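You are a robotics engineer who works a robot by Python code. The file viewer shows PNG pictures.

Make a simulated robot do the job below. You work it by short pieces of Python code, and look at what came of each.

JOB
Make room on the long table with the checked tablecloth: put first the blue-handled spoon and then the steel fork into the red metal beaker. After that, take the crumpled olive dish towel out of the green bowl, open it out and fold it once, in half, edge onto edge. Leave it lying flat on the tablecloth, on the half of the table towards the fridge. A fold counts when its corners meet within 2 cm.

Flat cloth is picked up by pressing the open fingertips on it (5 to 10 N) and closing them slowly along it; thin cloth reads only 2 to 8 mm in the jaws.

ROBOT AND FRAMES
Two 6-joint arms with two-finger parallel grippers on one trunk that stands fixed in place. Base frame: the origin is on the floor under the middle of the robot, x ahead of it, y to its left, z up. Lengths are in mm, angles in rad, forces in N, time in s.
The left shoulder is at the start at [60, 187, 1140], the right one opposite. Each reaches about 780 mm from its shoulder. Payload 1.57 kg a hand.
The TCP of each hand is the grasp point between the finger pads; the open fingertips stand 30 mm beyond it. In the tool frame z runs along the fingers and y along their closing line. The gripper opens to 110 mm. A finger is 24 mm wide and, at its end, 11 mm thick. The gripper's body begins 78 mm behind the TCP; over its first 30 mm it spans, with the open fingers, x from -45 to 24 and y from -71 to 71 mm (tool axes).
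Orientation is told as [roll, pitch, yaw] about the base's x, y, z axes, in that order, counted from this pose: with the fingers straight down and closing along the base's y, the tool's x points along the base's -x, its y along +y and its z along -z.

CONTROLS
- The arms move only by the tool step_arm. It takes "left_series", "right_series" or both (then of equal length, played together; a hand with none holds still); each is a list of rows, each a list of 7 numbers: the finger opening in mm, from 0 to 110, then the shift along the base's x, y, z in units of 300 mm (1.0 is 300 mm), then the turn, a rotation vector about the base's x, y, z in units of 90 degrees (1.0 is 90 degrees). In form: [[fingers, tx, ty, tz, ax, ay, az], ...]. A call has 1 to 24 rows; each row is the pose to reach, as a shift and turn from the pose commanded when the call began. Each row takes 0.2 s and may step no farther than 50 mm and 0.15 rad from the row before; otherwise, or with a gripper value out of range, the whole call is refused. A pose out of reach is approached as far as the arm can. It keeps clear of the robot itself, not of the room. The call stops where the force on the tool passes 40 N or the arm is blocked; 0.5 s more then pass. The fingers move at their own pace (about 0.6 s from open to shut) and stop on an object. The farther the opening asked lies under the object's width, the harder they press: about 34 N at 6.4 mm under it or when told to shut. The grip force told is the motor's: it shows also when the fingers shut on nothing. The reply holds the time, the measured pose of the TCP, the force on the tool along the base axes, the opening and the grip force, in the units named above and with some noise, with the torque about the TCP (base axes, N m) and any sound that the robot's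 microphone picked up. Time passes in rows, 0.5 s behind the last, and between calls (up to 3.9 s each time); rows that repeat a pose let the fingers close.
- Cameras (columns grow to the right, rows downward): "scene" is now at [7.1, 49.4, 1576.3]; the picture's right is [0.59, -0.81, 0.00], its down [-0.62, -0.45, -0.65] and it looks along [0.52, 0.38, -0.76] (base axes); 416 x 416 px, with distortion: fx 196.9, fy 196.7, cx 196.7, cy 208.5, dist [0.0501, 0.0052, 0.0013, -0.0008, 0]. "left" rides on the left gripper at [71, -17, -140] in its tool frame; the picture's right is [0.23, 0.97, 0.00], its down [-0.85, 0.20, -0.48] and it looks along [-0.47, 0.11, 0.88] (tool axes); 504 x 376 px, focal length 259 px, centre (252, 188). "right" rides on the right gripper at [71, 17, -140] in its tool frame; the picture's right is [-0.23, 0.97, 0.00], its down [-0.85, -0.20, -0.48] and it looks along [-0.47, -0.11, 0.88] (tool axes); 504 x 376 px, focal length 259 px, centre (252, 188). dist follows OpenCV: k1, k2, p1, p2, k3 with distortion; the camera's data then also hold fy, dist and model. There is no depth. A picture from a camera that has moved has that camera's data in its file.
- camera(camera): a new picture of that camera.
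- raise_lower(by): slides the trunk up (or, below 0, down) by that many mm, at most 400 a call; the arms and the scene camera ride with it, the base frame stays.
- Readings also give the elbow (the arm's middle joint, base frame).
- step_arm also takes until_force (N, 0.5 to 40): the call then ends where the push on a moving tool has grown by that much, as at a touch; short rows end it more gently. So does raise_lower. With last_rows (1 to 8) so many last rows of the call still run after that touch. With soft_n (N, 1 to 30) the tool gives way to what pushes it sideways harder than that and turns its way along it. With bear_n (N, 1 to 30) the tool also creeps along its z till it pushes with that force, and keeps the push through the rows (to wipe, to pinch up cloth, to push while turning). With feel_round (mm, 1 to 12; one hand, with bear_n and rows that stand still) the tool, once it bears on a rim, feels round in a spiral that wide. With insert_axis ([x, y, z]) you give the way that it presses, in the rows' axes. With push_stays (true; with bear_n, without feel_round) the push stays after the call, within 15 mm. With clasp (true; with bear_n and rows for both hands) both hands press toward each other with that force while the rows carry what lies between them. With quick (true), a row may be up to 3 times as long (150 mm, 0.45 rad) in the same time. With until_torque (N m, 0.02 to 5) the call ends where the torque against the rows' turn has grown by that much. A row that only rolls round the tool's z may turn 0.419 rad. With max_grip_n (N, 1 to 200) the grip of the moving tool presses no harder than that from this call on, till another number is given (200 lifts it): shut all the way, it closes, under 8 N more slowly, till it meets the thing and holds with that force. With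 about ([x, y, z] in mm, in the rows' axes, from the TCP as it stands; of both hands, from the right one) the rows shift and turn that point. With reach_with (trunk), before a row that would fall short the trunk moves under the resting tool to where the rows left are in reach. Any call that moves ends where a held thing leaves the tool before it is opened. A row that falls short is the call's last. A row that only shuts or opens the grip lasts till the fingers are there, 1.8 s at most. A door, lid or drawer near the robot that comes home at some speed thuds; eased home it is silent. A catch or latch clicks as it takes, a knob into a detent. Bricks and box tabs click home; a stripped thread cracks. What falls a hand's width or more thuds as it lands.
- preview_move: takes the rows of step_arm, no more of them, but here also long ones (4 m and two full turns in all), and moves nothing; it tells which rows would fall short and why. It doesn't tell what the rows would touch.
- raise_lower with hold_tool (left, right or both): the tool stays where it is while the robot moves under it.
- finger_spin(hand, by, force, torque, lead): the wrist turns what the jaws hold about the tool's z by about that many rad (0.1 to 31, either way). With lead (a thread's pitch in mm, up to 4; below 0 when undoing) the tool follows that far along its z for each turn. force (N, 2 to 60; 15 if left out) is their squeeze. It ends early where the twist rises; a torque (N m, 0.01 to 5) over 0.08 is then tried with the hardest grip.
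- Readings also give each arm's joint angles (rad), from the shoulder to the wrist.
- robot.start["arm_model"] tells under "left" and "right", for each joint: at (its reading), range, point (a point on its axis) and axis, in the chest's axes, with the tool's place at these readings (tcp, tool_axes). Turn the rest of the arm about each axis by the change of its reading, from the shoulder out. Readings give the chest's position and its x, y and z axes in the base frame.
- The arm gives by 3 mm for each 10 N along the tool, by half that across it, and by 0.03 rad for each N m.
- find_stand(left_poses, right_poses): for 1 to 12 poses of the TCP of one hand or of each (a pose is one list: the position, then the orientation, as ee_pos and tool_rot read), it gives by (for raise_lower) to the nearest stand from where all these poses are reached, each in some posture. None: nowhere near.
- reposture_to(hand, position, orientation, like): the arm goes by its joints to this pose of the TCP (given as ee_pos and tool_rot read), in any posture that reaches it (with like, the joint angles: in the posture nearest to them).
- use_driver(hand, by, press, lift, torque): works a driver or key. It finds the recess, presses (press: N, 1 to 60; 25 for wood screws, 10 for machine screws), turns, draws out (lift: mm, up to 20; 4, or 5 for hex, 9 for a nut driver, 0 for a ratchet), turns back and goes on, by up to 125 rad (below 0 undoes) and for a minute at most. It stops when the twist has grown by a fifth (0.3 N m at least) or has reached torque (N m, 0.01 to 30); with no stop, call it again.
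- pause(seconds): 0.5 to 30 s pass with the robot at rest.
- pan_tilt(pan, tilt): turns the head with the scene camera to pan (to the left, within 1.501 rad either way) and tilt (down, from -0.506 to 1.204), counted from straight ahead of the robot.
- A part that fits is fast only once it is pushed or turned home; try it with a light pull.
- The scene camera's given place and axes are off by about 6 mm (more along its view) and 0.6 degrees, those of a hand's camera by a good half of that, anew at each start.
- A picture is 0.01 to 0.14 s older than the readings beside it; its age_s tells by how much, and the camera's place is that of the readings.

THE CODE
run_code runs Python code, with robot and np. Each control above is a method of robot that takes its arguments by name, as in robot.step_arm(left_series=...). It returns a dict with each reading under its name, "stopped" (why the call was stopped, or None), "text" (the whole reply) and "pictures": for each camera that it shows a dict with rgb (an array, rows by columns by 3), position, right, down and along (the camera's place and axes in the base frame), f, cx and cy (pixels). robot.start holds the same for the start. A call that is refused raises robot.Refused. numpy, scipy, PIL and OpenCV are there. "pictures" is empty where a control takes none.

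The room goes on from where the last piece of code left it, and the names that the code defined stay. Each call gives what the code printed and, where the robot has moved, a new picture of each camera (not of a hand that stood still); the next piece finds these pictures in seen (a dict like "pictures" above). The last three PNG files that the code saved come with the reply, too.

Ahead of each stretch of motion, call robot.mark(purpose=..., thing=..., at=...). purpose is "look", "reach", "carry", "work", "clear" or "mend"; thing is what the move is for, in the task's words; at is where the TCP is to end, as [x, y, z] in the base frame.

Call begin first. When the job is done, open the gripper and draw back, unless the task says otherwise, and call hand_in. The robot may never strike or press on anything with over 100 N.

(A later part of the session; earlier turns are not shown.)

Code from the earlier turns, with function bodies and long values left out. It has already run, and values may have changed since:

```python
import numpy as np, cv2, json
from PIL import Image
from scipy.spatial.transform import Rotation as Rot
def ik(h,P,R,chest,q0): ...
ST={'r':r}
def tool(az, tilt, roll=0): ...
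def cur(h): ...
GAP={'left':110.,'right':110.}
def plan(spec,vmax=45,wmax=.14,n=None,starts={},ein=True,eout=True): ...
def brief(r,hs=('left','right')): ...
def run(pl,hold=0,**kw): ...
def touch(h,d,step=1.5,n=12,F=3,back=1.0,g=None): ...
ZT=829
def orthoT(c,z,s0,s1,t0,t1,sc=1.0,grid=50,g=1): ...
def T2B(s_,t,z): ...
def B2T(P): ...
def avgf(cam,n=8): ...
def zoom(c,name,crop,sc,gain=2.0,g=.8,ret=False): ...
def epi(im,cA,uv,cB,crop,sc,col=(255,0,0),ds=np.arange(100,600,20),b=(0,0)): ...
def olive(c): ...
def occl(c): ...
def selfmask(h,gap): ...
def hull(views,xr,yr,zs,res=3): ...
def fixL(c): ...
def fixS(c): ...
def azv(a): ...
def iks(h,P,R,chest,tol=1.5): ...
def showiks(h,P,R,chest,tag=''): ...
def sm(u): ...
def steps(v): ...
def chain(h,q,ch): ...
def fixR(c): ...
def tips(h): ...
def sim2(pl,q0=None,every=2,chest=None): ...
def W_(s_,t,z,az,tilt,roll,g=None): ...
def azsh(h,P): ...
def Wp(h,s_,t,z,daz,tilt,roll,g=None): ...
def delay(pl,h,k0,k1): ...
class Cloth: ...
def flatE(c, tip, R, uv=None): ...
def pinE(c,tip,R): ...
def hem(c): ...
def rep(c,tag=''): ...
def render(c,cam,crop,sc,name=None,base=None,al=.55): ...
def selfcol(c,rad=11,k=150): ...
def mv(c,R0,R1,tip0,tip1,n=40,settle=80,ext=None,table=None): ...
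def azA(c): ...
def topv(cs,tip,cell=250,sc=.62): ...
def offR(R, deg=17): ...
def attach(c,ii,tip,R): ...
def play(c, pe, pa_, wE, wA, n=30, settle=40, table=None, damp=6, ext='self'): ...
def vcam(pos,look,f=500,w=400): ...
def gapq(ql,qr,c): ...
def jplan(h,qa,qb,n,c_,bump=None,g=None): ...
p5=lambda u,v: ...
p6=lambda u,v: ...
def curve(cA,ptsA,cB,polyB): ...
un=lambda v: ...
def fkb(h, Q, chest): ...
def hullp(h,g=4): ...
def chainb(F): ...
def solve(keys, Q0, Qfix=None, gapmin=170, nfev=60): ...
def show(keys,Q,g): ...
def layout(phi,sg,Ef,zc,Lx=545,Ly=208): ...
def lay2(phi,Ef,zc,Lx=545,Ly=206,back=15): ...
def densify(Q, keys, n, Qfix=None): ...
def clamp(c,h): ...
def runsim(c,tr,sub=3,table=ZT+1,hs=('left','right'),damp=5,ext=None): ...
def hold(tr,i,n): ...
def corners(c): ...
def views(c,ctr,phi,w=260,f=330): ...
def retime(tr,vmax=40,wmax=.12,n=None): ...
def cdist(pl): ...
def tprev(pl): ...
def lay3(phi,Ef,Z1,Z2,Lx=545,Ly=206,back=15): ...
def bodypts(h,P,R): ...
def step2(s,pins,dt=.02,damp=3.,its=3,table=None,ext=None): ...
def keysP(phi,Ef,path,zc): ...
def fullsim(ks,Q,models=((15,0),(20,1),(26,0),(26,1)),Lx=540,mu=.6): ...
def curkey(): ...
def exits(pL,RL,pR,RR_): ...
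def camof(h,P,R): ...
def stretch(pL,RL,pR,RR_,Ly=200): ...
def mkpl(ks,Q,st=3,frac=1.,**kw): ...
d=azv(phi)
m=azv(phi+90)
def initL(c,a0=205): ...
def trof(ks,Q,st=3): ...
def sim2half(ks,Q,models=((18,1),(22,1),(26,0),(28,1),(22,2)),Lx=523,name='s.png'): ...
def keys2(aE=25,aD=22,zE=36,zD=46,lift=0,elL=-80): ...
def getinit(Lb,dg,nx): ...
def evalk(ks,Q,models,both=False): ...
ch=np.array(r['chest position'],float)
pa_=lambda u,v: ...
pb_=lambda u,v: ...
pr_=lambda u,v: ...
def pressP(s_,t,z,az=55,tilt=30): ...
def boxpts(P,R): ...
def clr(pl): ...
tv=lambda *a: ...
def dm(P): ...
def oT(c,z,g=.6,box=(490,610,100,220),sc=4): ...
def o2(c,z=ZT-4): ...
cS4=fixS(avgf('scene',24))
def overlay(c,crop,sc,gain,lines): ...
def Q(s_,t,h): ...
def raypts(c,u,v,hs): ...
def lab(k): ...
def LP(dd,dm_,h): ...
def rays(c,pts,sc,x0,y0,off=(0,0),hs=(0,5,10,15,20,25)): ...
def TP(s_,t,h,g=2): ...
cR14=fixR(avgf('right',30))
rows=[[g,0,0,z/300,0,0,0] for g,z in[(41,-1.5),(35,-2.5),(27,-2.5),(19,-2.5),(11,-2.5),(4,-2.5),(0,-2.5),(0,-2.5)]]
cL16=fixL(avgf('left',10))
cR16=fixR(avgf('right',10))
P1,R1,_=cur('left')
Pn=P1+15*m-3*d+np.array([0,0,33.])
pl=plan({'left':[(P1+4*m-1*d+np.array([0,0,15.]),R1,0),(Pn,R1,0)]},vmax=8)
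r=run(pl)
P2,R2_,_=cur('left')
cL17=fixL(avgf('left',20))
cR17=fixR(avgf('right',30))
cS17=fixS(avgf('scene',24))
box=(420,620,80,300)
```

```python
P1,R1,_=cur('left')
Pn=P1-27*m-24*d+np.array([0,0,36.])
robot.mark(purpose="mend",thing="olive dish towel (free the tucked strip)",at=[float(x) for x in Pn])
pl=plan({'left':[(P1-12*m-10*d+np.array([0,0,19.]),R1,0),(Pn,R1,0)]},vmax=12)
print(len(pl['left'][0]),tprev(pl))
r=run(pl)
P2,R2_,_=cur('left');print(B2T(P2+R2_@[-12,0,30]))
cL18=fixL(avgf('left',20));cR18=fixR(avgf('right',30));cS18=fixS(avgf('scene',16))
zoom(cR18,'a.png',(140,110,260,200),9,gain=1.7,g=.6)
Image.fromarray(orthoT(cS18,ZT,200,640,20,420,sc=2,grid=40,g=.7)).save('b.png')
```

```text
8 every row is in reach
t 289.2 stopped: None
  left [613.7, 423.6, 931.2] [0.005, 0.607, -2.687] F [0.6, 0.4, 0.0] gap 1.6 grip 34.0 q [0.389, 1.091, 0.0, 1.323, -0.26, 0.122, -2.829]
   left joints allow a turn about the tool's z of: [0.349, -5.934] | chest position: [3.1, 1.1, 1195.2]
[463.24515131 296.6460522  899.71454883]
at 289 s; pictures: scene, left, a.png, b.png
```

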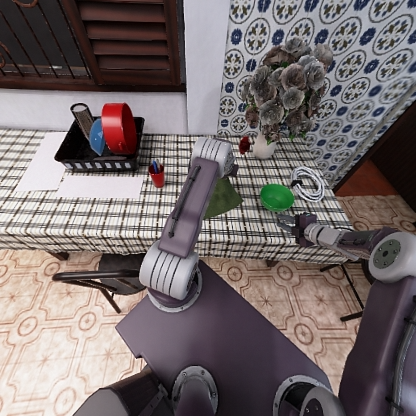

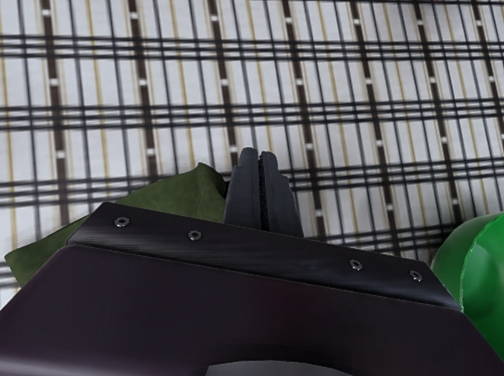

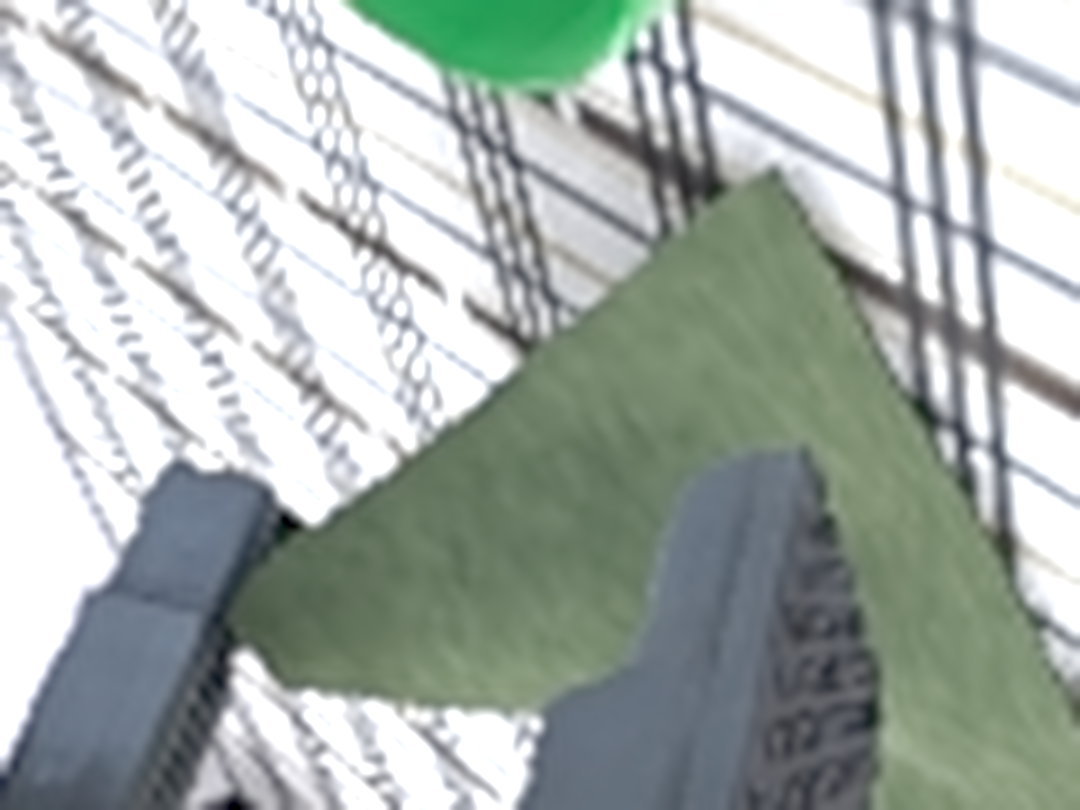

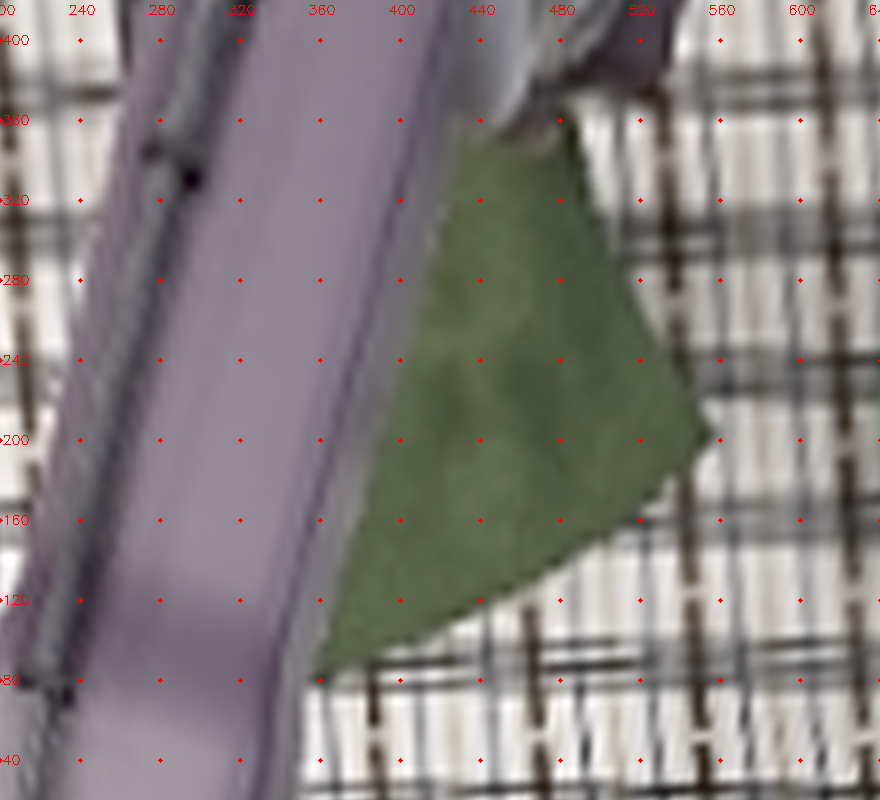

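```python
cL18=fixL(avgf('left',50));cR18=fixR(avgf('right',50))
zoom(cL18,'a.png',(170,135,310,245),7,gain=3.2,g=.7)
zoom(cR18,'b.png',(150,150,210,205),16,gain=2.6,g=.6)
P2,R2_,_=cur('left')
offv=T2B(-6,0,0)-T2B(0,0,0)+np.array([0,0,-4.])
pad=[P2+R2_@[x,0,z]+offv for x,z in[(-12,-20),(-12,30),(12,30),(12,-20)]]
Image.fromarray(overlay(cR18,(140,140,230,215),11,2.0,[(pad,(255,0,0))])).save('c.png')
```

```text
at 289 s; pictures: a.png, b.png, c.png
```

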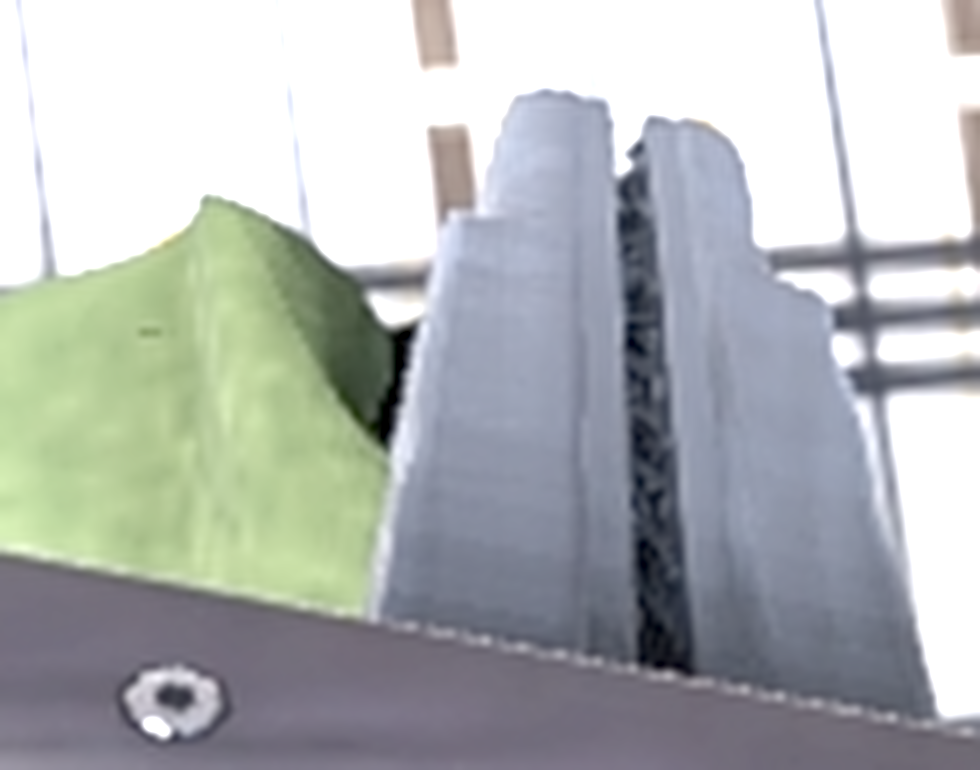

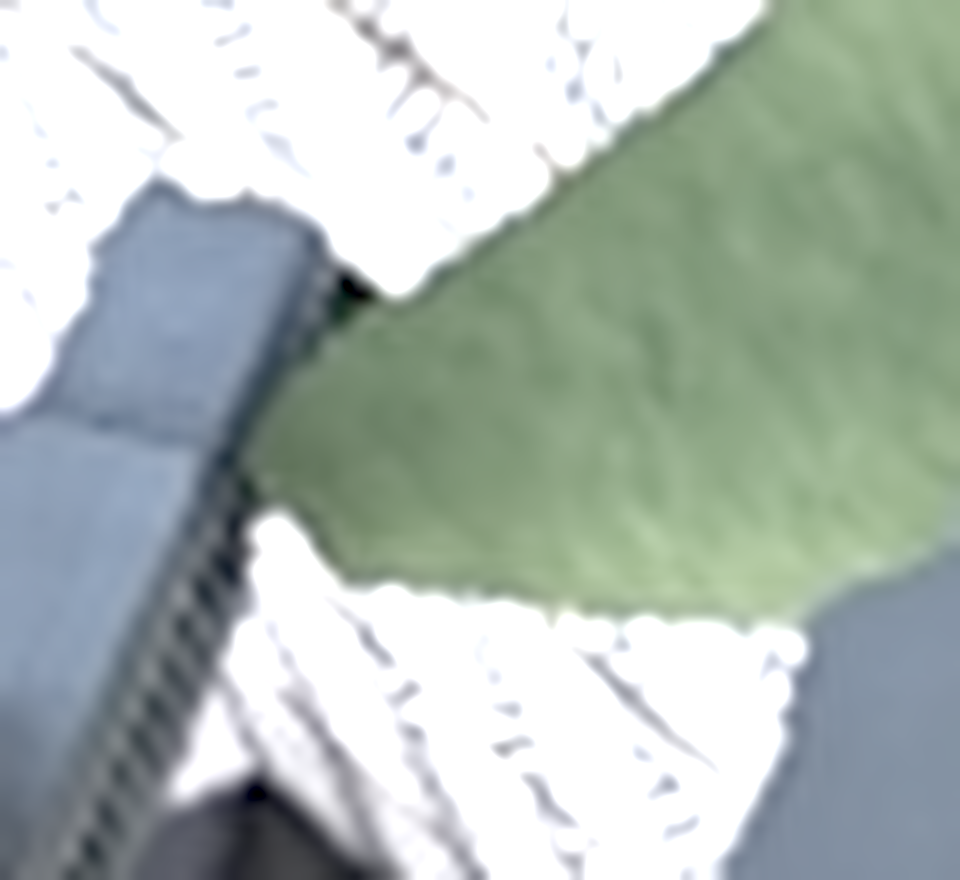

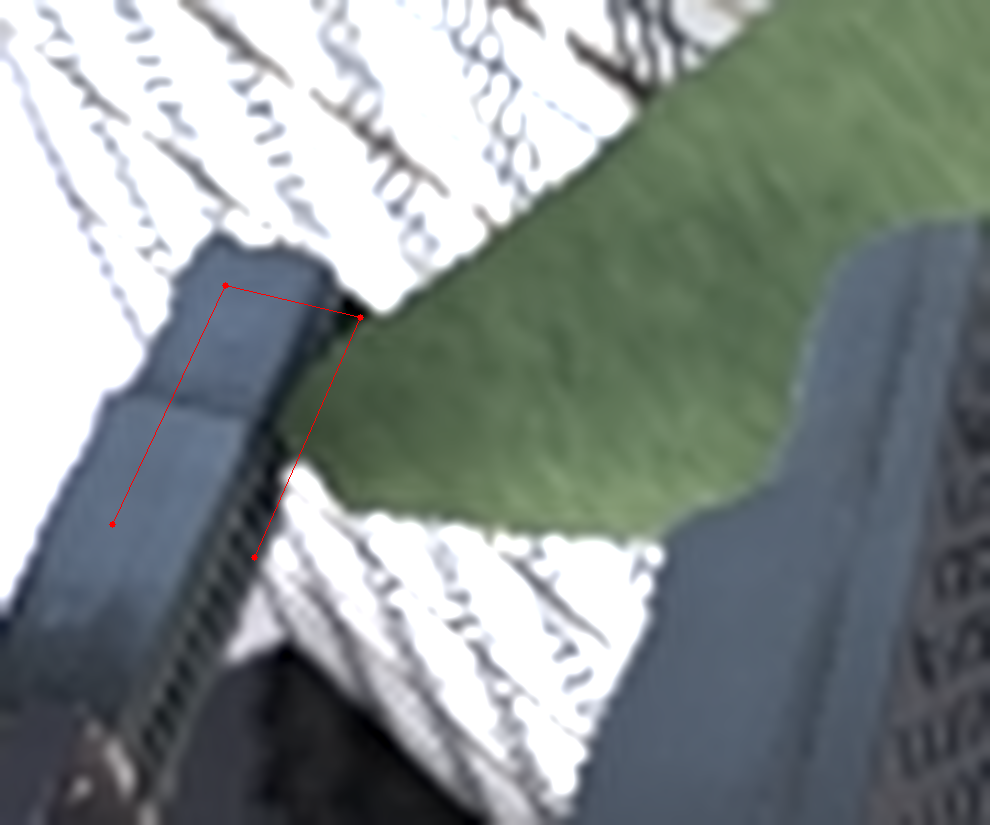

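```python
P1,R1,_=cur('left')
Pa,Ra_=pressP(472,318,ZT+52,30,35);Pb,Rb_=pressP(481,337,ZT+30,35,35)
robot.mark(purpose="mend",thing="olive dish towel (lay the far corner down)",at=[float(x) for x in Pb])
pl=plan({'left':[(Pa,Ra_,0),(Pb,Rb_,0)]},vmax=13)
print(len(pl['left'][0]),tprev(pl))
cy=Rb_[:,1]*np.sign(Rb_[:,1]@d)
Pc=Pb+22*cy+np.array([0,0,3.]);Pd,Rd=pressP(500,292,ZT+85,42,35)
pl2=plan({'left':[(Pc,Rb_,46),(Pc+np.array([0,0,30.])+2*cy,Rb_,52),(Pd,Rd,52)]},vmax=20,starts={'left':(Pb,Rb_,0)})
print(len(pl2['left'][0]))
for p,R,g in zip(*pl2['left']): print(B2T(p+R@[-12,0,30]).round(0),round(g))
plA={'left':tuple(np.concatenate([a,b[1:]]) for a,b in zip(pl['left'],pl2['left']))}
print(tprev(plA))
```

```text
8 every row is in reach
8
[481. 337. 859.] 0
[490. 336. 859.] 14
[503. 335. 862.] 43
[504. 335. 880.] 50
[505. 333. 897.] 52
[503. 318. 908.] 52
[501. 302. 913.] 52
[500. 292. 914.] 52
every row is in reach
at 289 s; pictures: scene
```

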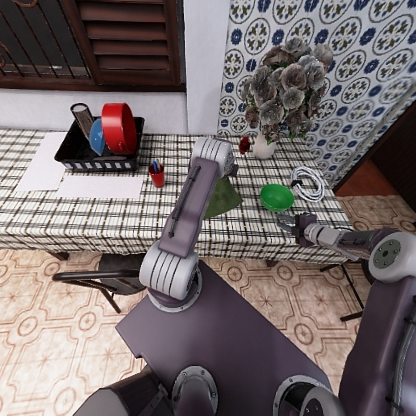

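```python
r=run(pl)
P2,R2_,_=cur('left')
robot.mark(purpose="clear",thing="olive dish towel",at=[float(x) for x in Pd])
Pp,Rp,Gp=pl2['left']
rows=[[22,0,0,0,0,0,0]]
for P,R,g in zip(Pp[1:],Rp[1:],Gp[1:]):
    rows.append([max(g,44),*((P-Pb)/300),*(Rot.from_matrix(R@Rb_.T).as_rotvec()/(np.pi/2))])
r=robot.step_arm(left_series=[list(map(float,x)) for x in rows]);ST['r']=r;GAP['left']=52;brief(r,['left'])
cL19=fixL(avgf('left',20));cR19=fixR(avgf('right',30));cS19=fixS(avgf('scene',16))
zoom(cR19,'a.png',(160,110,260,185),10,gain=1.6,g=.6)
Image.fromarray(orthoT(cS19,ZT,200,640,20,420,sc=2,grid=40,g=.7)).save('b.png')
Image.fromarray(orthoT(cL19,ZT-4,360,580,240,400,sc=4.5,grid=20,g=.6)).save('c.png')
```

```text
t 291.3 stopped: None
  left [657.6, 432.5, 889.0] [-0.006, 0.613, -2.537] F [-0.4, 0.2, 0.1] gap 1.6 grip 33.8 q [0.328, 1.382, 0.0, 0.843, -0.489, 0.358, -2.452]
   left joints allow a turn about the tool's z of: [0.524, -5.411] | chest position: [3.3, 1.0, 1195.2]
t 293.9 stopped: None
  left [634.9, 389.2, 945.8] [0.0, 0.613, -2.41] F [-0.2, -0.8, -0.5] gap 52.0 grip 0.1 q [0.225, 1.121, 0.0, 1.189, -0.817, 0.393, -1.941]
   left joints allow a turn about the tool's z of: [1.047, -4.887] | chest position: [3.2, 0.8, 1195.2]
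at 294 s; pictures: scene, left, a.png, b.png, c.png
```

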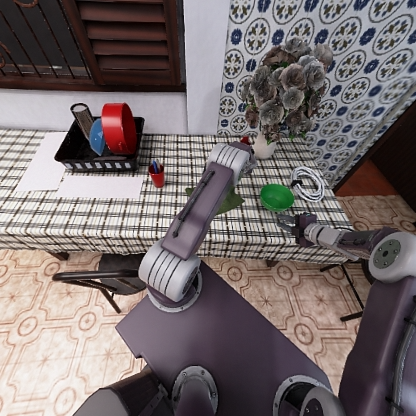

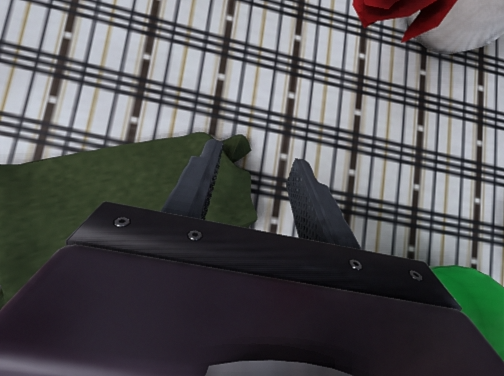

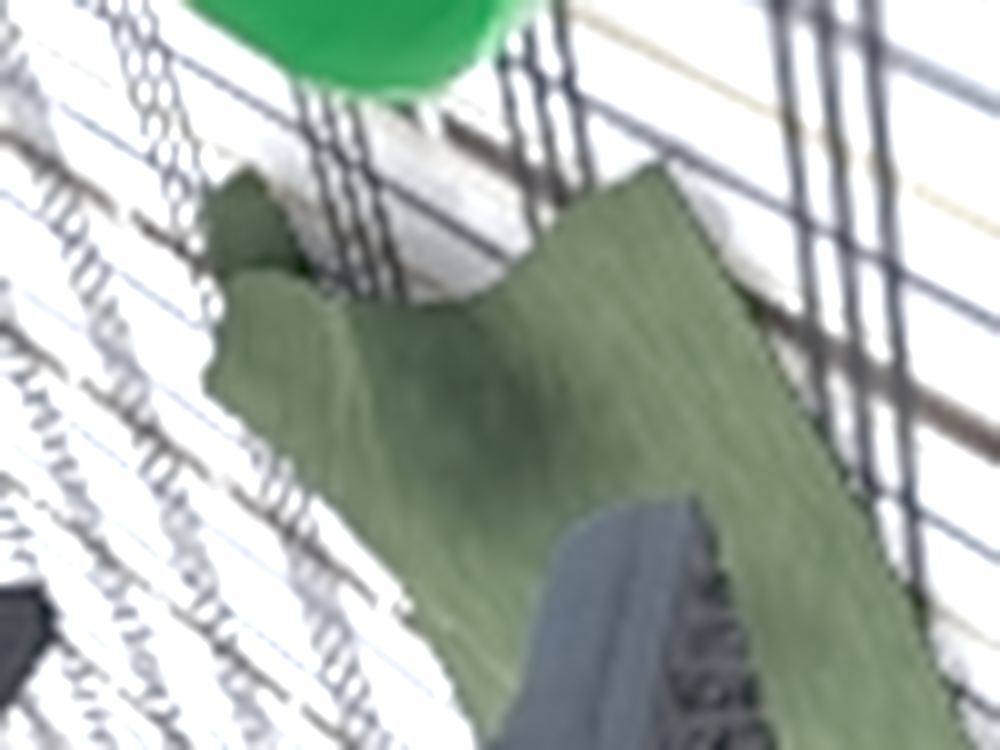

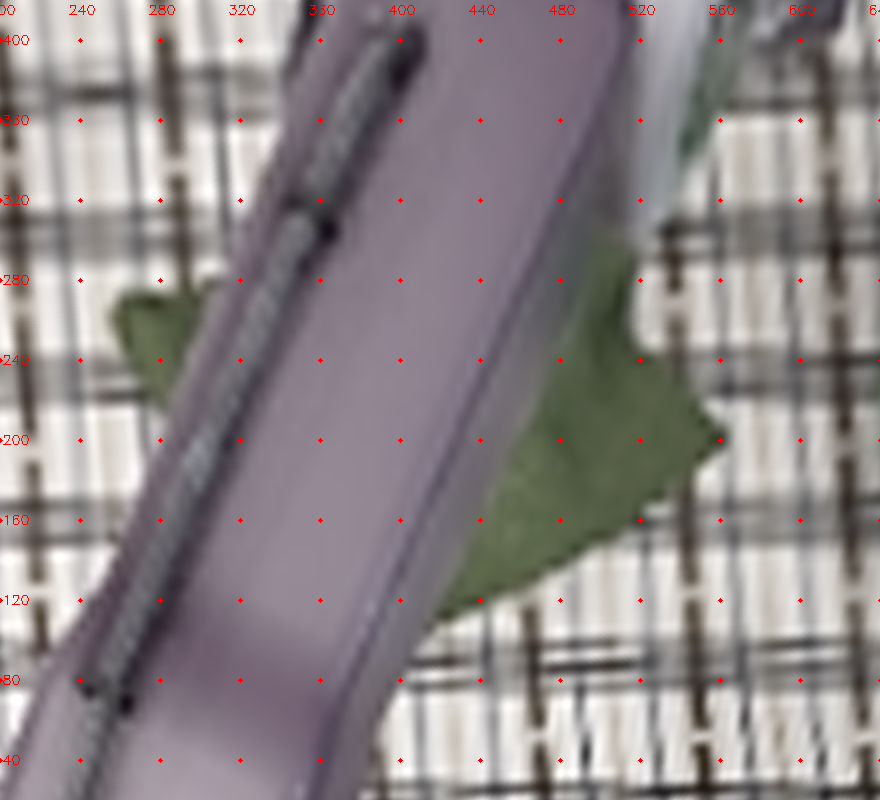

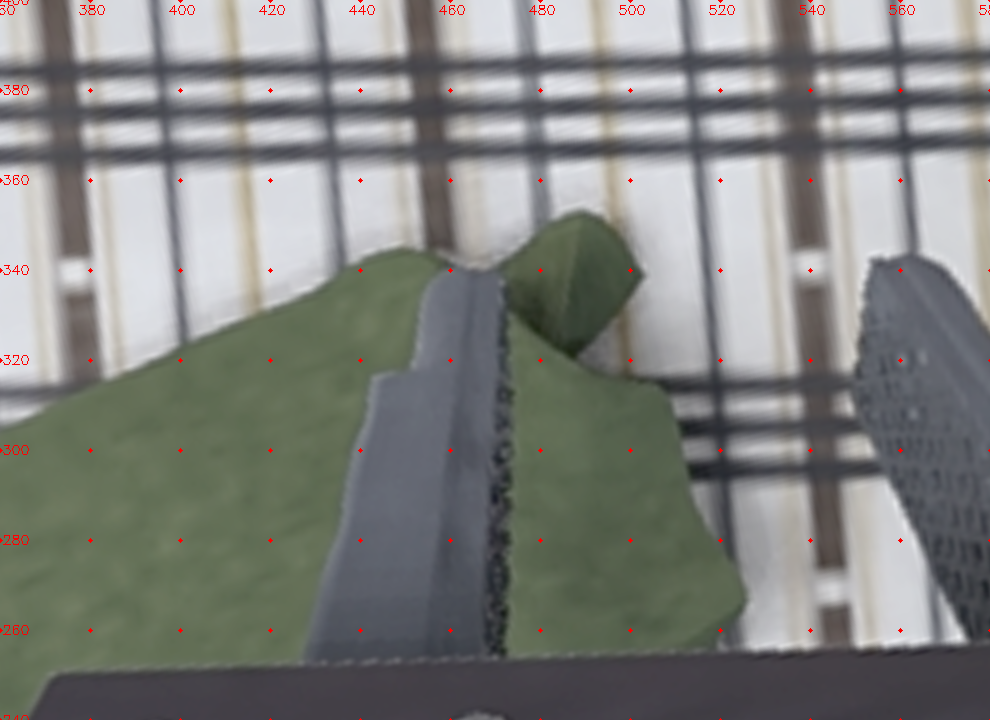

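```python
cL19=fixL(avgf('left',50));cR19=fixR(avgf('right',50))
zoom(cL19,'a.png',(170,115,290,235),8,gain=2.8,g=.7)
zoom(cR19,'b.png',(172,120,232,175),17,gain=2.2,g=.6)
print(B2T(cL19['position']))
```

```text
[ 488.1068  260.5741 1101.5   ]
at 294 s; pictures: a.png, b.png
```

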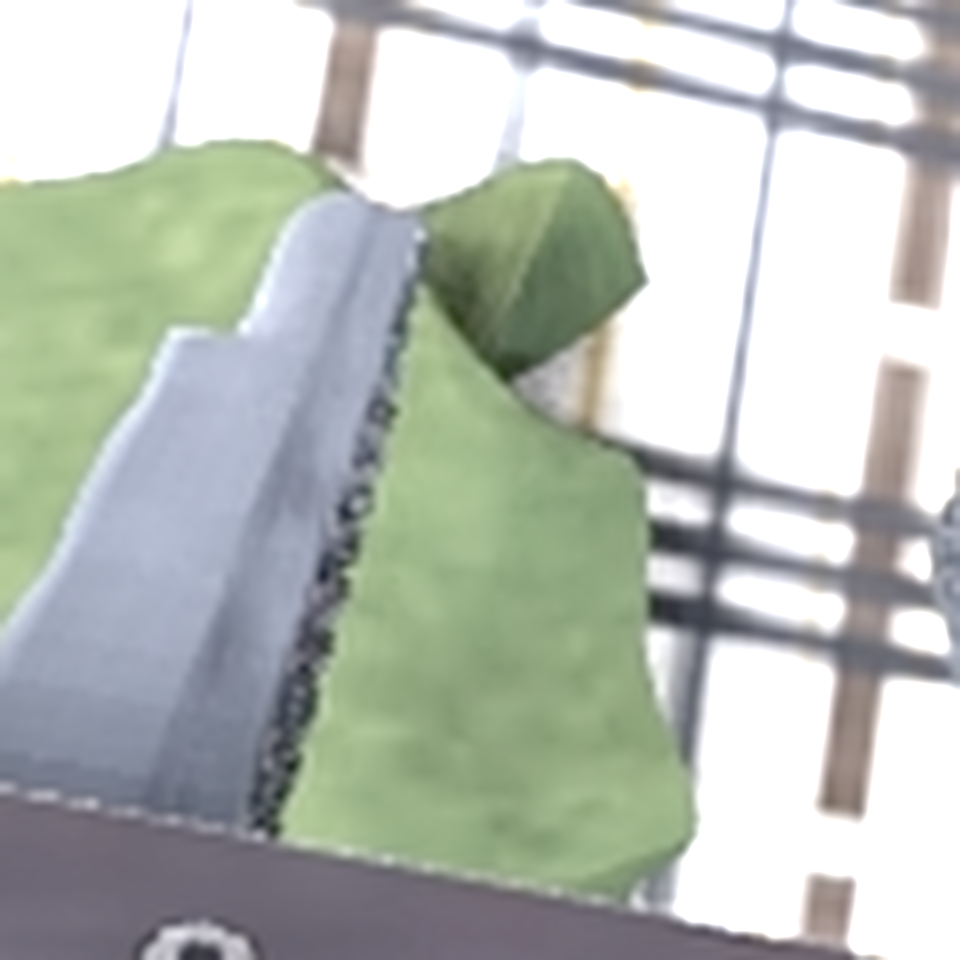

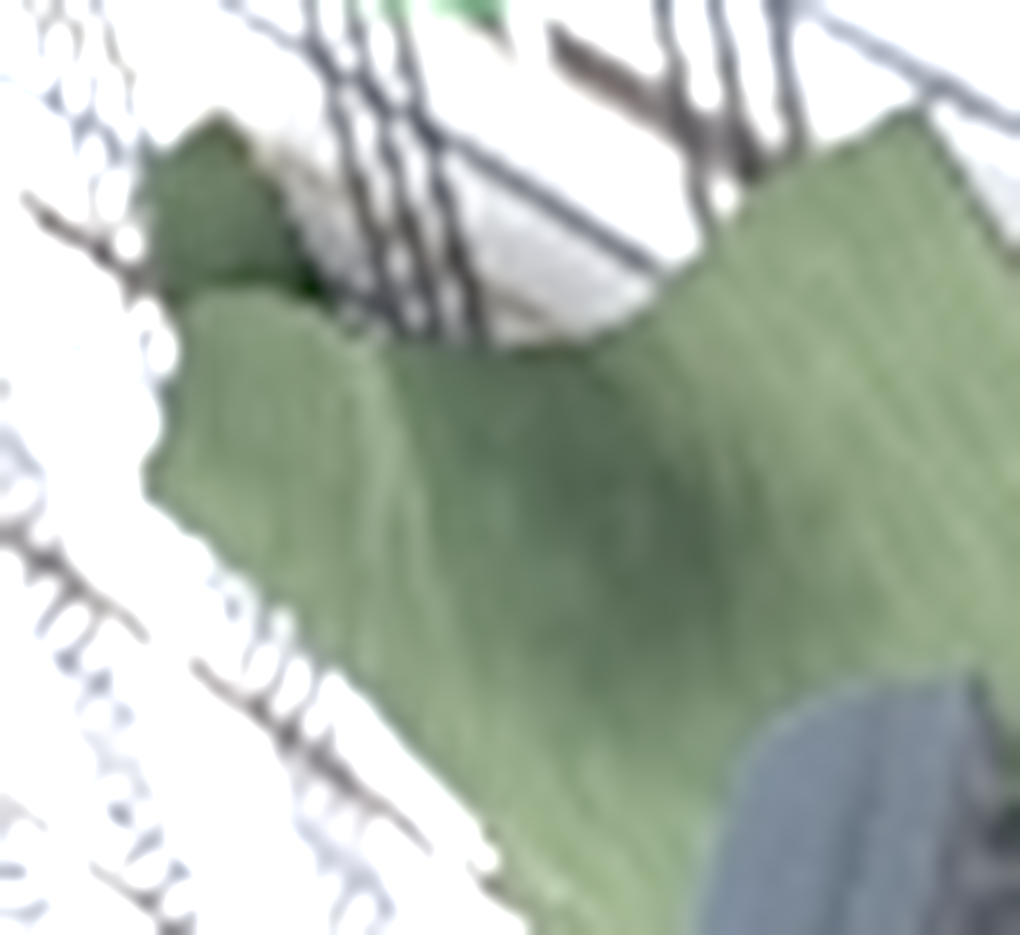

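```python
hs=(0,5,10,15,20,25,30,35,40)
print('left');rays(cL19,dict(tip=(647,280),crest=(570,160),tv=(510,378),h1=(425,275),h2=(540,420),v=(640,465),e1=(650,640),v2=(692,830),e2=(625,895),ruck=(240,140),far=(60,178)),8,170,115,off=(2,-1),hs=hs)
print('right');rays(cR19,dict(tip=(220,112),crest=(145,165),t2=(150,280),tv=(330,295),h1=(180,310),v=(250,288),e1=(320,315),v2=(385,348),e2=(480,350),e3=(600,340),e4=(700,255),E=(918,100),ruck=(143,480),h3=(180,370)),17,172,120,off=(5,0),hs=hs)
```

```text
left
tip [(505, 338), (505, 337), (504, 335), (504, 334), (504, 332), (503, 331), (503, 330), (503, 328), (503, 327)]
crest [(491, 352), (491, 350), (491, 348), (491, 347), (491, 345), (491, 343), (491, 342), (491, 340), (491, 338)]
tv [(490, 320), (490, 319), (490, 318), (490, 317), (490, 316), (490, 315), (490, 314), (490, 312), (490, 311)]
h1 [(475, 331), (476, 330), (476, 328), (476, 327), (476, 326), (477, 325), (477, 323), (477, 322), (478, 321)]
h2 [(495, 315), (495, 314), (495, 313), (495, 312), (495, 311), (495, 310), (494, 309), (494, 308), (494, 307)]
v [(510, 313), (509, 312), (509, 311), (509, 310), (508, 309), (508, 308), (507, 307), (507, 306), (507, 305)]
e1 [(516, 290), (516, 289), (515, 289), (515, 288), (514, 288), (514, 287), (513, 286), (513, 286), (512, 285)]
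v2 [(527, 266), (527, 266), (526, 266), (525, 266), (525, 266), (524, 266), (523, 265), (523, 265), (522, 265)]
e2 [(520, 256), (520, 256), (519, 256), (519, 256), (518, 256), (518, 256), (517, 256), (517, 256), (516, 256)]
ruck [(447, 343), (448, 341), (449, 340), (450, 338), (450, 337), (451, 335), (452, 334), (453, 332), (453, 331)]
far [(426, 332), (427, 330), (428, 329), (429, 328), (430, 326), (432, 325), (433, 324), (434, 323), (435, 321)]
right
tip [(499, 342), (507, 332), (514, 321), (522, 311), (530, 301), (537, 290), (545, 280), (553, 269), (560, 259)]
crest [(479, 367), (487, 356), (496, 345), (504, 334), (512, 323), (520, 312), (528, 301), (537, 290), (545, 278)]
t2 [(457, 376), (466, 364), (474, 353), (483, 342), (492, 331), (501, 319), (509, 308), (518, 297), (527, 286)]
tv [(480, 327), (488, 317), (496, 307), (504, 297), (513, 287), (521, 277), (529, 267), (537, 257), (545, 247)]
h1 [(455, 370), (464, 358), (473, 347), (482, 336), (490, 325), (499, 314), (508, 303), (517, 292), (526, 281)]
v [(470, 348), (479, 337), (487, 327), (495, 316), (504, 306), (512, 295), (521, 285), (529, 274), (537, 263)]
e1 [(475, 331), (483, 321), (491, 311), (500, 301), (508, 291), (516, 281), (525, 270), (533, 260), (541, 250)]
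v2 [(477, 317), (486, 307), (494, 297), (502, 288), (510, 278), (519, 268), (527, 258), (535, 249), (543, 239)]
e2 [(489, 294), (497, 285), (505, 276), (513, 267), (521, 257), (529, 248), (537, 239), (545, 230), (553, 221)]
e3 [(505, 268), (513, 259), (520, 250), (528, 242), (535, 233), (543, 225), (550, 216), (558, 208), (565, 199)]
e4 [(529, 244), (535, 236), (542, 228), (549, 220), (556, 212), (563, 204), (570, 196), (577, 189), (584, 181)]
E [(567, 203), (573, 196), (579, 189), (585, 182), (591, 175), (597, 168), (603, 161), (609, 154), (615, 147)]
ruck [(411, 398), (421, 386), (430, 375), (440, 363), (450, 351), (460, 339), (470, 327), (480, 315), (490, 304)]
h3 [(443, 375), (452, 364), (461, 353), (470, 341), (479, 330), (488, 319), (497, 308), (506, 296), (515, 285)]
at 294 s; pictures: none, as the robot has not moved
```

```python
PR,RR_,gR=cur('right');print(PR,ST['r']['right_joint angles'])
def pinP(s_,t,h,az,tilt,roll=90):
    R=tool(az,tilt,roll)
    # lowest fingertip edge of the closed fingers
    c=[R@[0,y,30] for y in(-11,11)] if abs(abs(roll)-90)<30 else [R@[x,0,30] for x in(-12,12)]
    o=min(c,key=lambda v:v[2]);return T2B(s_,t,ZT+h)-o,R
for az,tl in [(45,50),(50,50),(55,50),(45,54),(50,54),(55,54),(60,54)]:
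    P,R=pinP(548,206,4,az,tl,90);Ph,_=pinP(550,200,40,az,tl,90)
    pl=plan({'right':[(Ph,R,0),(P,R,0)]},vmax=40)
    print(az,tl,len(pl['right'][0]),tprev(pl)[:330])
```

```text
[538.4  71.2 954.4] [-0.208, 1.026, 0.0, 1.6, -1.48, -0.696, -0.731]
45 50 13 right hand would fall short: row 10, 11, 12 (row 10: joint 4 at its end (1 is at the shoulder); short by 8.0 mm and 0.017 rad; the last pose is in reach with the trunk moved by -100.0 mm; with reach_with the robot looks for a place from which the rows are in reach)
50 50 13 right hand would fall short: row 10, 11, 12 (row 10: the arm is stretched; short by 11.0 mm and 0.017 rad; the last pose is in reach with the trunk moved by -100.0 mm; with reach_with the robot looks for a place from which the rows are in reach)
55 50 13 right hand would fall short: row 9, 10, 11, 12 (row 9: the arm is stretched; short by 3.0 mm and 0.0 rad; the last pose is in reach with the trunk moved by -100.0 mm; with reach_with the robot looks for a place from which the rows are in reach)
45 54 13 right hand would fall short: row 11, 12 (row 11: the arm is stretched; short by 11.0 mm and 0.0 rad; the last pose is in reach with the trunk moved by -50.0 mm; with reach_with the robot looks for a place from which the rows are in reach)
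50 54 13 right hand would fall short: row 11, 12 (row 11: the arm is stretched; short by 18.0 mm and 0.0 rad; the last pose is in reach with the trunk moved by -50.0 mm; with reach_with the robot looks for a place from which the rows are in reach)
55 54 13 right hand would fall short: row 10, 11, 12 (row 10: the arm is stretched; short by 6.0 mm and 0.0 rad; the last pose is in reach with the trunk moved by -100.0 mm; with reach_with the robot looks for a place from which the rows are in reach)
60 54 13 right hand would fall short: row 10, 11, 12 (row 10: the arm is stretched; short by 17.0 mm and 0.017 rad; the last pose is in reach with the trunk moved by -100.0 mm; with reach_with the robot looks for a place from which the rows are in reach)
at 294 s; pictures: scene
```

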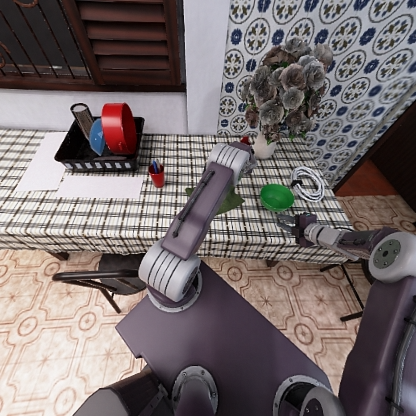

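```python
print(ch,ST['r']['chest position'] if 'chest position' in ST['r'] else [k for k in ST['r']])
chest0=np.array([3.3,1.0,1195.2]);chest1=chest0-[0,0,90]
PL,RL,_=cur('left')
Ppin,Rpin=pinP(547,203,4,46,51,90);Pph,_=pinP(549,196,30,46,51,90)
Pg,Rg=pressP(493,337,ZT+3,42,32);Pgh,_=pressP(495,335,ZT+36,42,32)
Ppull,Rpull=pressP(478,375,ZT+20,52,38)
plT=plan({'left':[(Pgh,Rg,32),(Pg,Rg,32),(Ppull,Rpull,0)],'right':[(Pph,Rpin,0),(Ppin,Rpin,0)]},n=10)
sim2(plT,every=1,chest=chest1)
print(clr(plT))
for p,R in [(Ppin,Rpin)]: print('lowest hull z',np.sort((p+hullp('right',0)@R.T)[:,2]-ZT).round(0)[:8])
```

```text
[1.1000e+00 2.8000e+00 1.1953e+03] [3.2, 0.8, 1195.2]
0 L [501. 301. 921.] [ 0.23  0.94  1.19 -0.57  0.54 -2.21] 0 | R [672.  25. 935.] [-0.21  0.8   1.64 -1.71 -0.7  -0.44] 0 | sep 325 gap 307
1 L [500. 309. 917.] [ 0.24  0.97  1.13 -0.53  0.56 -2.26] 0 | R [661.  39. 935.] [-0.25  0.81  1.62 -1.68 -0.66 -0.42] 0 | sep 315 gap 296
2 L [499. 322. 907.] [ 0.25  1.05  1.   -0.47  0.6  -2.34] 0 | R [641.  64. 933.] [-0.33  0.84  1.56 -1.64 -0.59 -0.37] 0 | sep 296 gap 275
3 L [497. 337. 892.] [ 0.27  1.16  0.82 -0.4   0.67 -2.43] 0 | R [616.  97. 929.] [-0.43  0.89  1.46 -1.62 -0.49 -0.3 ] 0 | sep 271 gap 247
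4 L [495. 345. 875.] [ 0.29  1.25  0.68 -0.35  0.73 -2.49] 0 | R [595. 125. 922.] [-0.51  0.96  1.35 -1.63 -0.39 -0.21] 0 | sep 246 gap 220
5 L [494. 346. 851.] [ 0.29  1.32  0.64 -0.36  0.7  -2.48] 0 | R [577. 150. 912.] [-0.57  1.04  1.23 -1.69 -0.31 -0.07] 0 | sep 222 gap 188
6 L [492. 348. 838.] [ 0.29  1.35  0.62 -0.38  0.69 -2.45] 0 | R [564. 171. 900.] [-0.63  1.12  1.1  -1.84 -0.23  0.13] 0 | sep 201 gap 165
7 L [488. 355. 840.] [ 0.28  1.38  0.56 -0.44  0.71 -2.36] 0 | R [554. 188. 886.] [-0.67  1.22  0.96 -2.12 -0.18  0.46] 0 | sep 186 gap 152
8 L [483. 367. 845.] [ 0.28  1.53  0.25 -0.43  0.86 -2.37] 0 | R [549. 201. 871.] [-0.7   1.31  0.81 -2.56 -0.16  0.93] 0 | sep 181 gap 151
9 L [477. 375. 852.] [ 0.28  1.53  0.25 -0.47  0.84 -2.32] 5 | R [547. 207. 854.] [-0.71  1.4   0.68 -2.73 -0.18  1.11] 0 | sep 182 gap 159
10 L [474. 379. 857.] [ 0.29  1.52  0.25 -0.49  0.84 -2.29] 8 | R [546. 210. 842.] [-0.71  1.47  0.6  -2.78 -0.2   1.16] 0 | sep 185 gap 167
[172, 162, 144, 120, 97, 68, 49, 47, 56, 72, 76]
lowest hull z [ 4.  4. 21. 21. 25. 25. 77. 99.]
at 294 s; pictures: none, as the robot has not moved
```

```python
qR=np.array(ST['r']['right_joint angles']);qL=np.array(ST['r']['left_joint angles'])
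def track(h,wps,chest,q):
    pl=plan({h:wps},n=12)
    for P,R in zip(*pl[h][:2]): q,e=ik(h,P,R,chest,q)
    return q[[0,1,3,4,5,6]].round(2),round(e)
for dz in (70,100):
  c=chest0-[0,0,dz]
  for az,tl in [(50,51),(55,51),(55,53),(60,53),(58,55),(50,48)]:
    P,R=pinP(547,203,2,az,tl,90);Ph,_=pinP(549,196,30,az,tl,90)
    print(dz,az,tl,track('right',[(Ph,R,0),(P,R,0)],c,qR))
  for az,tl in [(42,38),(42,44),(48,44),(48,48)]:
    Pq,Rq=pressP(476,382,ZT+15,az,tl)
    print('   L',dz,az,tl,track('left',[(Pg,Rg,32),(Pq,Rq,0)],c,qL))
```

```text
70 50 51 (array([-0.68,  1.59,  0.42, -2.61, -0.29,  0.93]), 0)
70 55 51 (array([-0.65,  1.67,  0.25, -2.54, -0.42,  0.81]), 2)
70 55 53 (array([-0.65,  1.6 ,  0.42, -2.29, -0.33,  0.55]), 0)
70 60 53 (array([-0.62,  1.68,  0.25, -2.31, -0.46,  0.53]), 4)
70 58 55 (array([-0.62,  1.62,  0.41, -2.09, -0.37,  0.32]), 0)
70 50 48 (array([-0.69,  1.65,  0.25, -2.81, -0.42,  1.14]), 4)
   L 70 42 38 (array([ 0.34,  1.57,  0.25, -0.36,  0.72, -2.55]), 4)
   L 70 42 44 (array([ 0.32,  1.4 ,  0.67, -0.71,  0.44, -2.17]), 0)
   L 70 48 44 (array([ 0.29,  1.5 ,  0.47, -0.69,  0.6 , -2.12]), 0)
   L 70 48 48 (array([ 0.27,  1.42,  0.69, -1.  ,  0.49, -1.8 ]), 0)
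100 50 51 (array([-0.68,  1.46,  0.58, -2.55, -0.26,  0.87]), 0)
100 55 51 (array([-0.65,  1.51,  0.47, -2.45, -0.38,  0.72]), 0)
100 55 53 (array([-0.65,  1.47,  0.59, -2.2 , -0.31,  0.46]), 0)
100 60 53 (array([-0.61,  1.56,  0.38, -2.3 , -0.46,  0.51]), 0)
100 58 55 (array([-0.62,  1.48,  0.6 , -1.99, -0.35,  0.21]), 0)
100 50 48 (array([-0.69,  1.59,  0.25, -2.85, -0.49,  1.18]), 0)
   L 100 42 38 (array([ 0.34,  1.51,  0.25, -0.34,  0.78, -2.57]), 3)
   L 100 42 44 (array([ 0.32,  1.32,  0.73, -0.68,  0.46, -2.21]), 0)
   L 100 48 44 (array([ 0.29,  1.39,  0.57, -0.69,  0.61, -2.13]), 0)
   L 100 48 48 (array([ 0.27,  1.33,  0.75, -0.97,  0.5 , -1.83]), 0)
at 294 s; pictures: none, as the robot has not moved
```

```python
Ppin,Rpin=pinP(547,203,12,53,52.5,90);Pph,_=pinP(556,176,42,53,52.5,90)
robot.mark(purpose="mend",thing="olive dish towel (pin the near corner to pull the pleat out)",at=[float(x) for x in Ppin])
r=robot.raise_lower(by=-95,hold_tool='both');ST['r']=r;brief(r)
ch=np.array(r['chest position'],float)
Pgh,Rg=pressP(494,337,ZT+34,42,32)
pl=plan({'left':[(Pgh,Rg,33)],'right':[(Pph,Rpin,0),(Ppin,Rpin,0)]},vmax=36)
print(len(pl['left'][0]),tprev(pl),clr(pl))
```

```text
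t 295.9 stopped: None
  left [635.1, 388.8, 943.9] [0.0, 0.613, -2.41] F [0.2, -0.7, -0.6] gap 52.0 grip 0.0 q [0.225, 0.923, 0.0, 1.185, -0.564, 0.552, -2.222]
  right [538.6, 71.1, 954.7] [-0.869, -0.116, 2.661] F [0.1, 0.2, 0.2] gap 25.6 grip 0.1 q [-0.206, 0.778, 0.0, 1.646, -1.723, -0.703, -0.417]
   chest position: [3.4, 1.2, 1099.3]
11 every row is in reach [171, 161, 143, 122, 105, 90, 77, 68, 60, 52, 51]
at 296 s; pictures: scene
```

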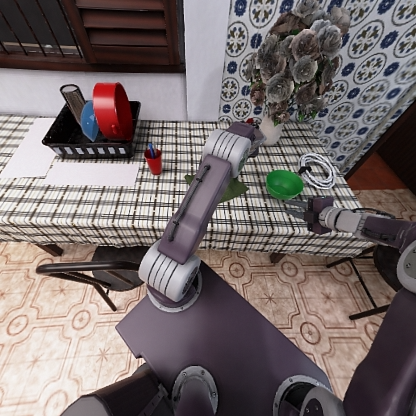

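```python
r=run(pl)
r=touch('right',[0,0,-1],step=1.3,n=12,F=7)
P2,R2_,_=cur('right');print('pin',B2T(min([P2+R2_@[0,y,30] for y in(-11,11)],key=lambda v:v[2])))
cL20=fixL(avgf('left',20));cR20=fixR(avgf('right',20))
Image.fromarray(orthoT(cL20,ZT-4,400,580,260,400,sc=5,grid=20,g=.6)).save('a.png')
zoom(cR20,'b.png',(130,40,380,240),4,gain=1.8,g=.6)
print(B2T(cR20['position']))
```

```text
t 299.0 stopped: None
  left [666.3, 425.5, 895.5] [0.0, 0.556, -2.407] F [-0.2, -0.5, -0.1] gap 32.8 grip 0.0 q [0.288, 1.262, 0.0, 0.646, -0.342, 0.749, -2.501]
  right [593.5, 289.4, 868.8] [-0.918, -0.001, 2.5] F [-0.5, 0.1, 1.1] gap 0.0 grip 26.4 q [-0.656, 1.424, 0.0, 0.646, -2.229, -0.272, 0.508]
   left joints allow a turn about the tool's z of: [0.524, -5.411] | right joints allow a turn about the tool's z of: [2.443, -3.491] | chest position: [2.0, 2.5, 1100.6]
t 302.1 stopped: stopped in row 12 (right hand): the force on the tool changed by as much as was asked; the commanded pose now lies on the row's line, as far along as the tool got
  right [593.3, 288.7, 858.8] [-0.923, 0.0, 2.498] F [0.7, 0.3, 1.8] gap 0.0 grip 26.5 q [-0.656, 1.454, 0.0, 0.625, -2.18, -0.265, 0.461]
   right joints allow a turn about the tool's z of: [2.443, -3.491] | chest position: [1.7, 2.2, 1100.6] | stopped in row 12 (right hand): the force on the tool changed by as much as was asked; the commanded pose now lies on the row's line, as far along as the tool got
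pin [547.50180688 204.00143893 831.92551065]
[646.2071  83.9528 929.3   ]
at 302 s; pictures: scene, right, left, a.png, b.png
```

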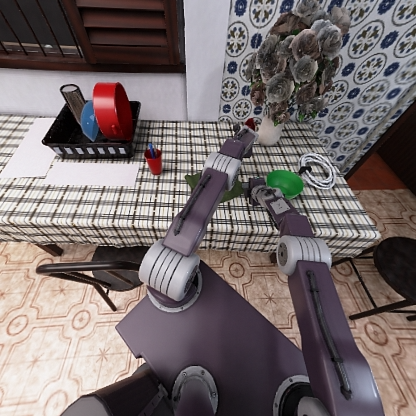

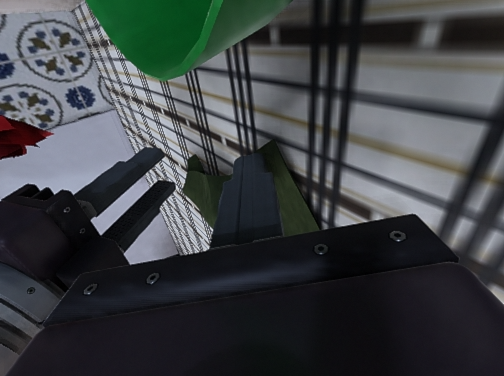

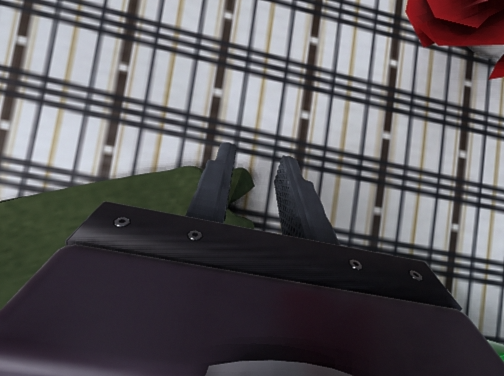

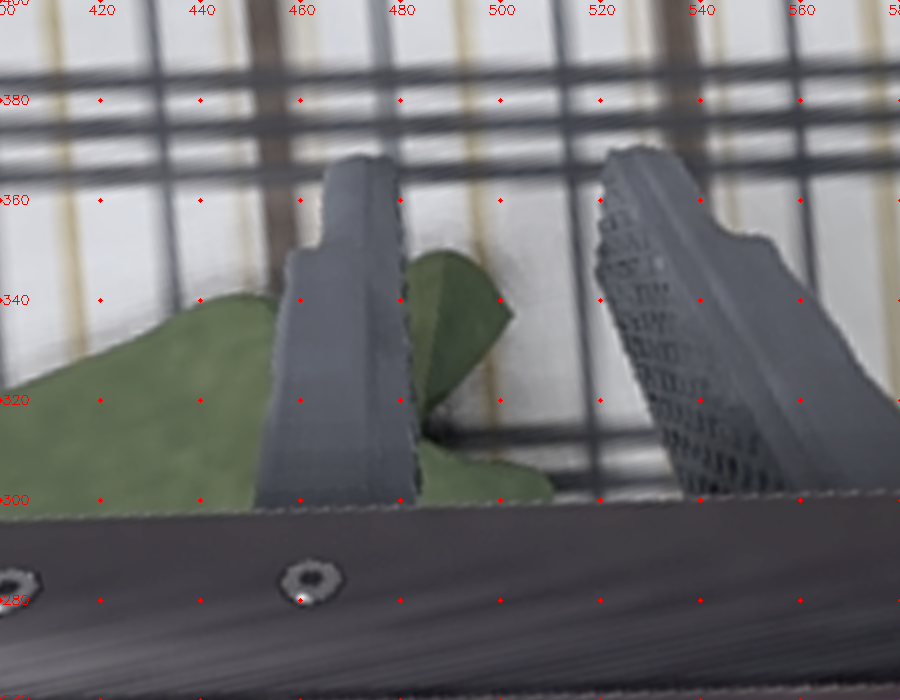

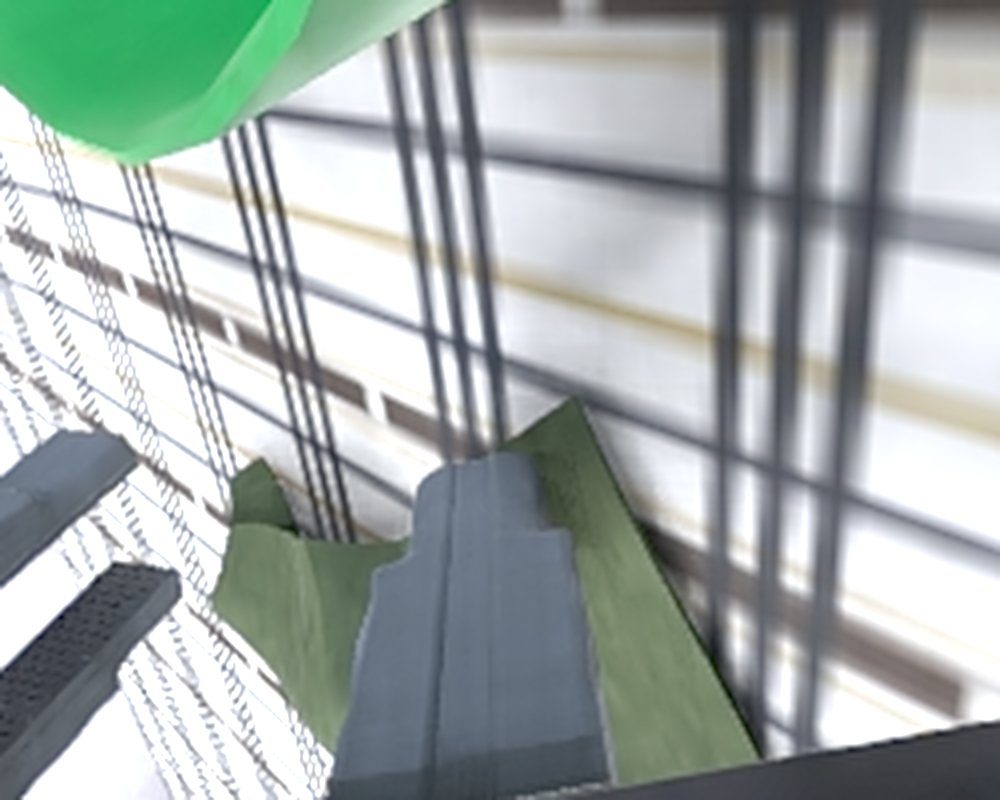

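```python
r=robot.step_arm(right_series=[[0,0,0,-1.2/300,0,0,0],[0,0,0,-2.4/300,0,0,0],[0,0,0,-2.4/300,0,0,0]]);ST['r']=r;brief(r,['right'])
Pg,Rg=pressP(494,336,ZT+2.5,42,32)
robot.mark(purpose="mend",thing="olive dish towel (pinch the lower far tip)",at=[float(x) for x in Pg])
pl=plan({'left':[(Pg,Rg,33)]},vmax=9)
r=run(pl)
P2,R2_,_=cur('left');print(B2T(P2+R2_@[-12,0,30]),r['right_wrist_force'])
cL21=fixL(avgf('left',12));cR21=fixR(avgf('right',12))
Image.fromarray(orthoT(cL21,ZT-4,420,560,280,400,sc=5,grid=20,g=.6)).save('a.png')
zoom(cR21,'b.png',(140,110,300,240),6,gain=1.8,g=.6)
```

```text
t 303.0 stopped: None
  right [592.9, 288.6, 858.4] [-0.926, 0.004, 2.496] F [0.2, 0.6, 5.9] gap 0.0 grip 26.2 q [-0.66, 1.454, 0.0, 0.628, -2.189, -0.258, 0.466]
   right joints allow a turn about the tool's z of: [2.618, -3.491] | chest position: [1.3, 1.7, 1098.9]
t 304.8 stopped: None
  left [667.5, 424.1, 863.1] [0.0, 0.556, -2.407] F [0.1, -0.1, 0.4] gap 32.8 grip 0.1 q [0.286, 1.332, 0.0, 0.625, -0.361, 0.703, -2.475]
   left joints allow a turn about the tool's z of: [0.524, -5.411] | chest position: [1.3, 1.6, 1098.8]
[495.40688292 336.76067378 831.28529259] [0.2, 0.3, 5.7]
at 305 s; pictures: scene, left, a.png, b.png
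```

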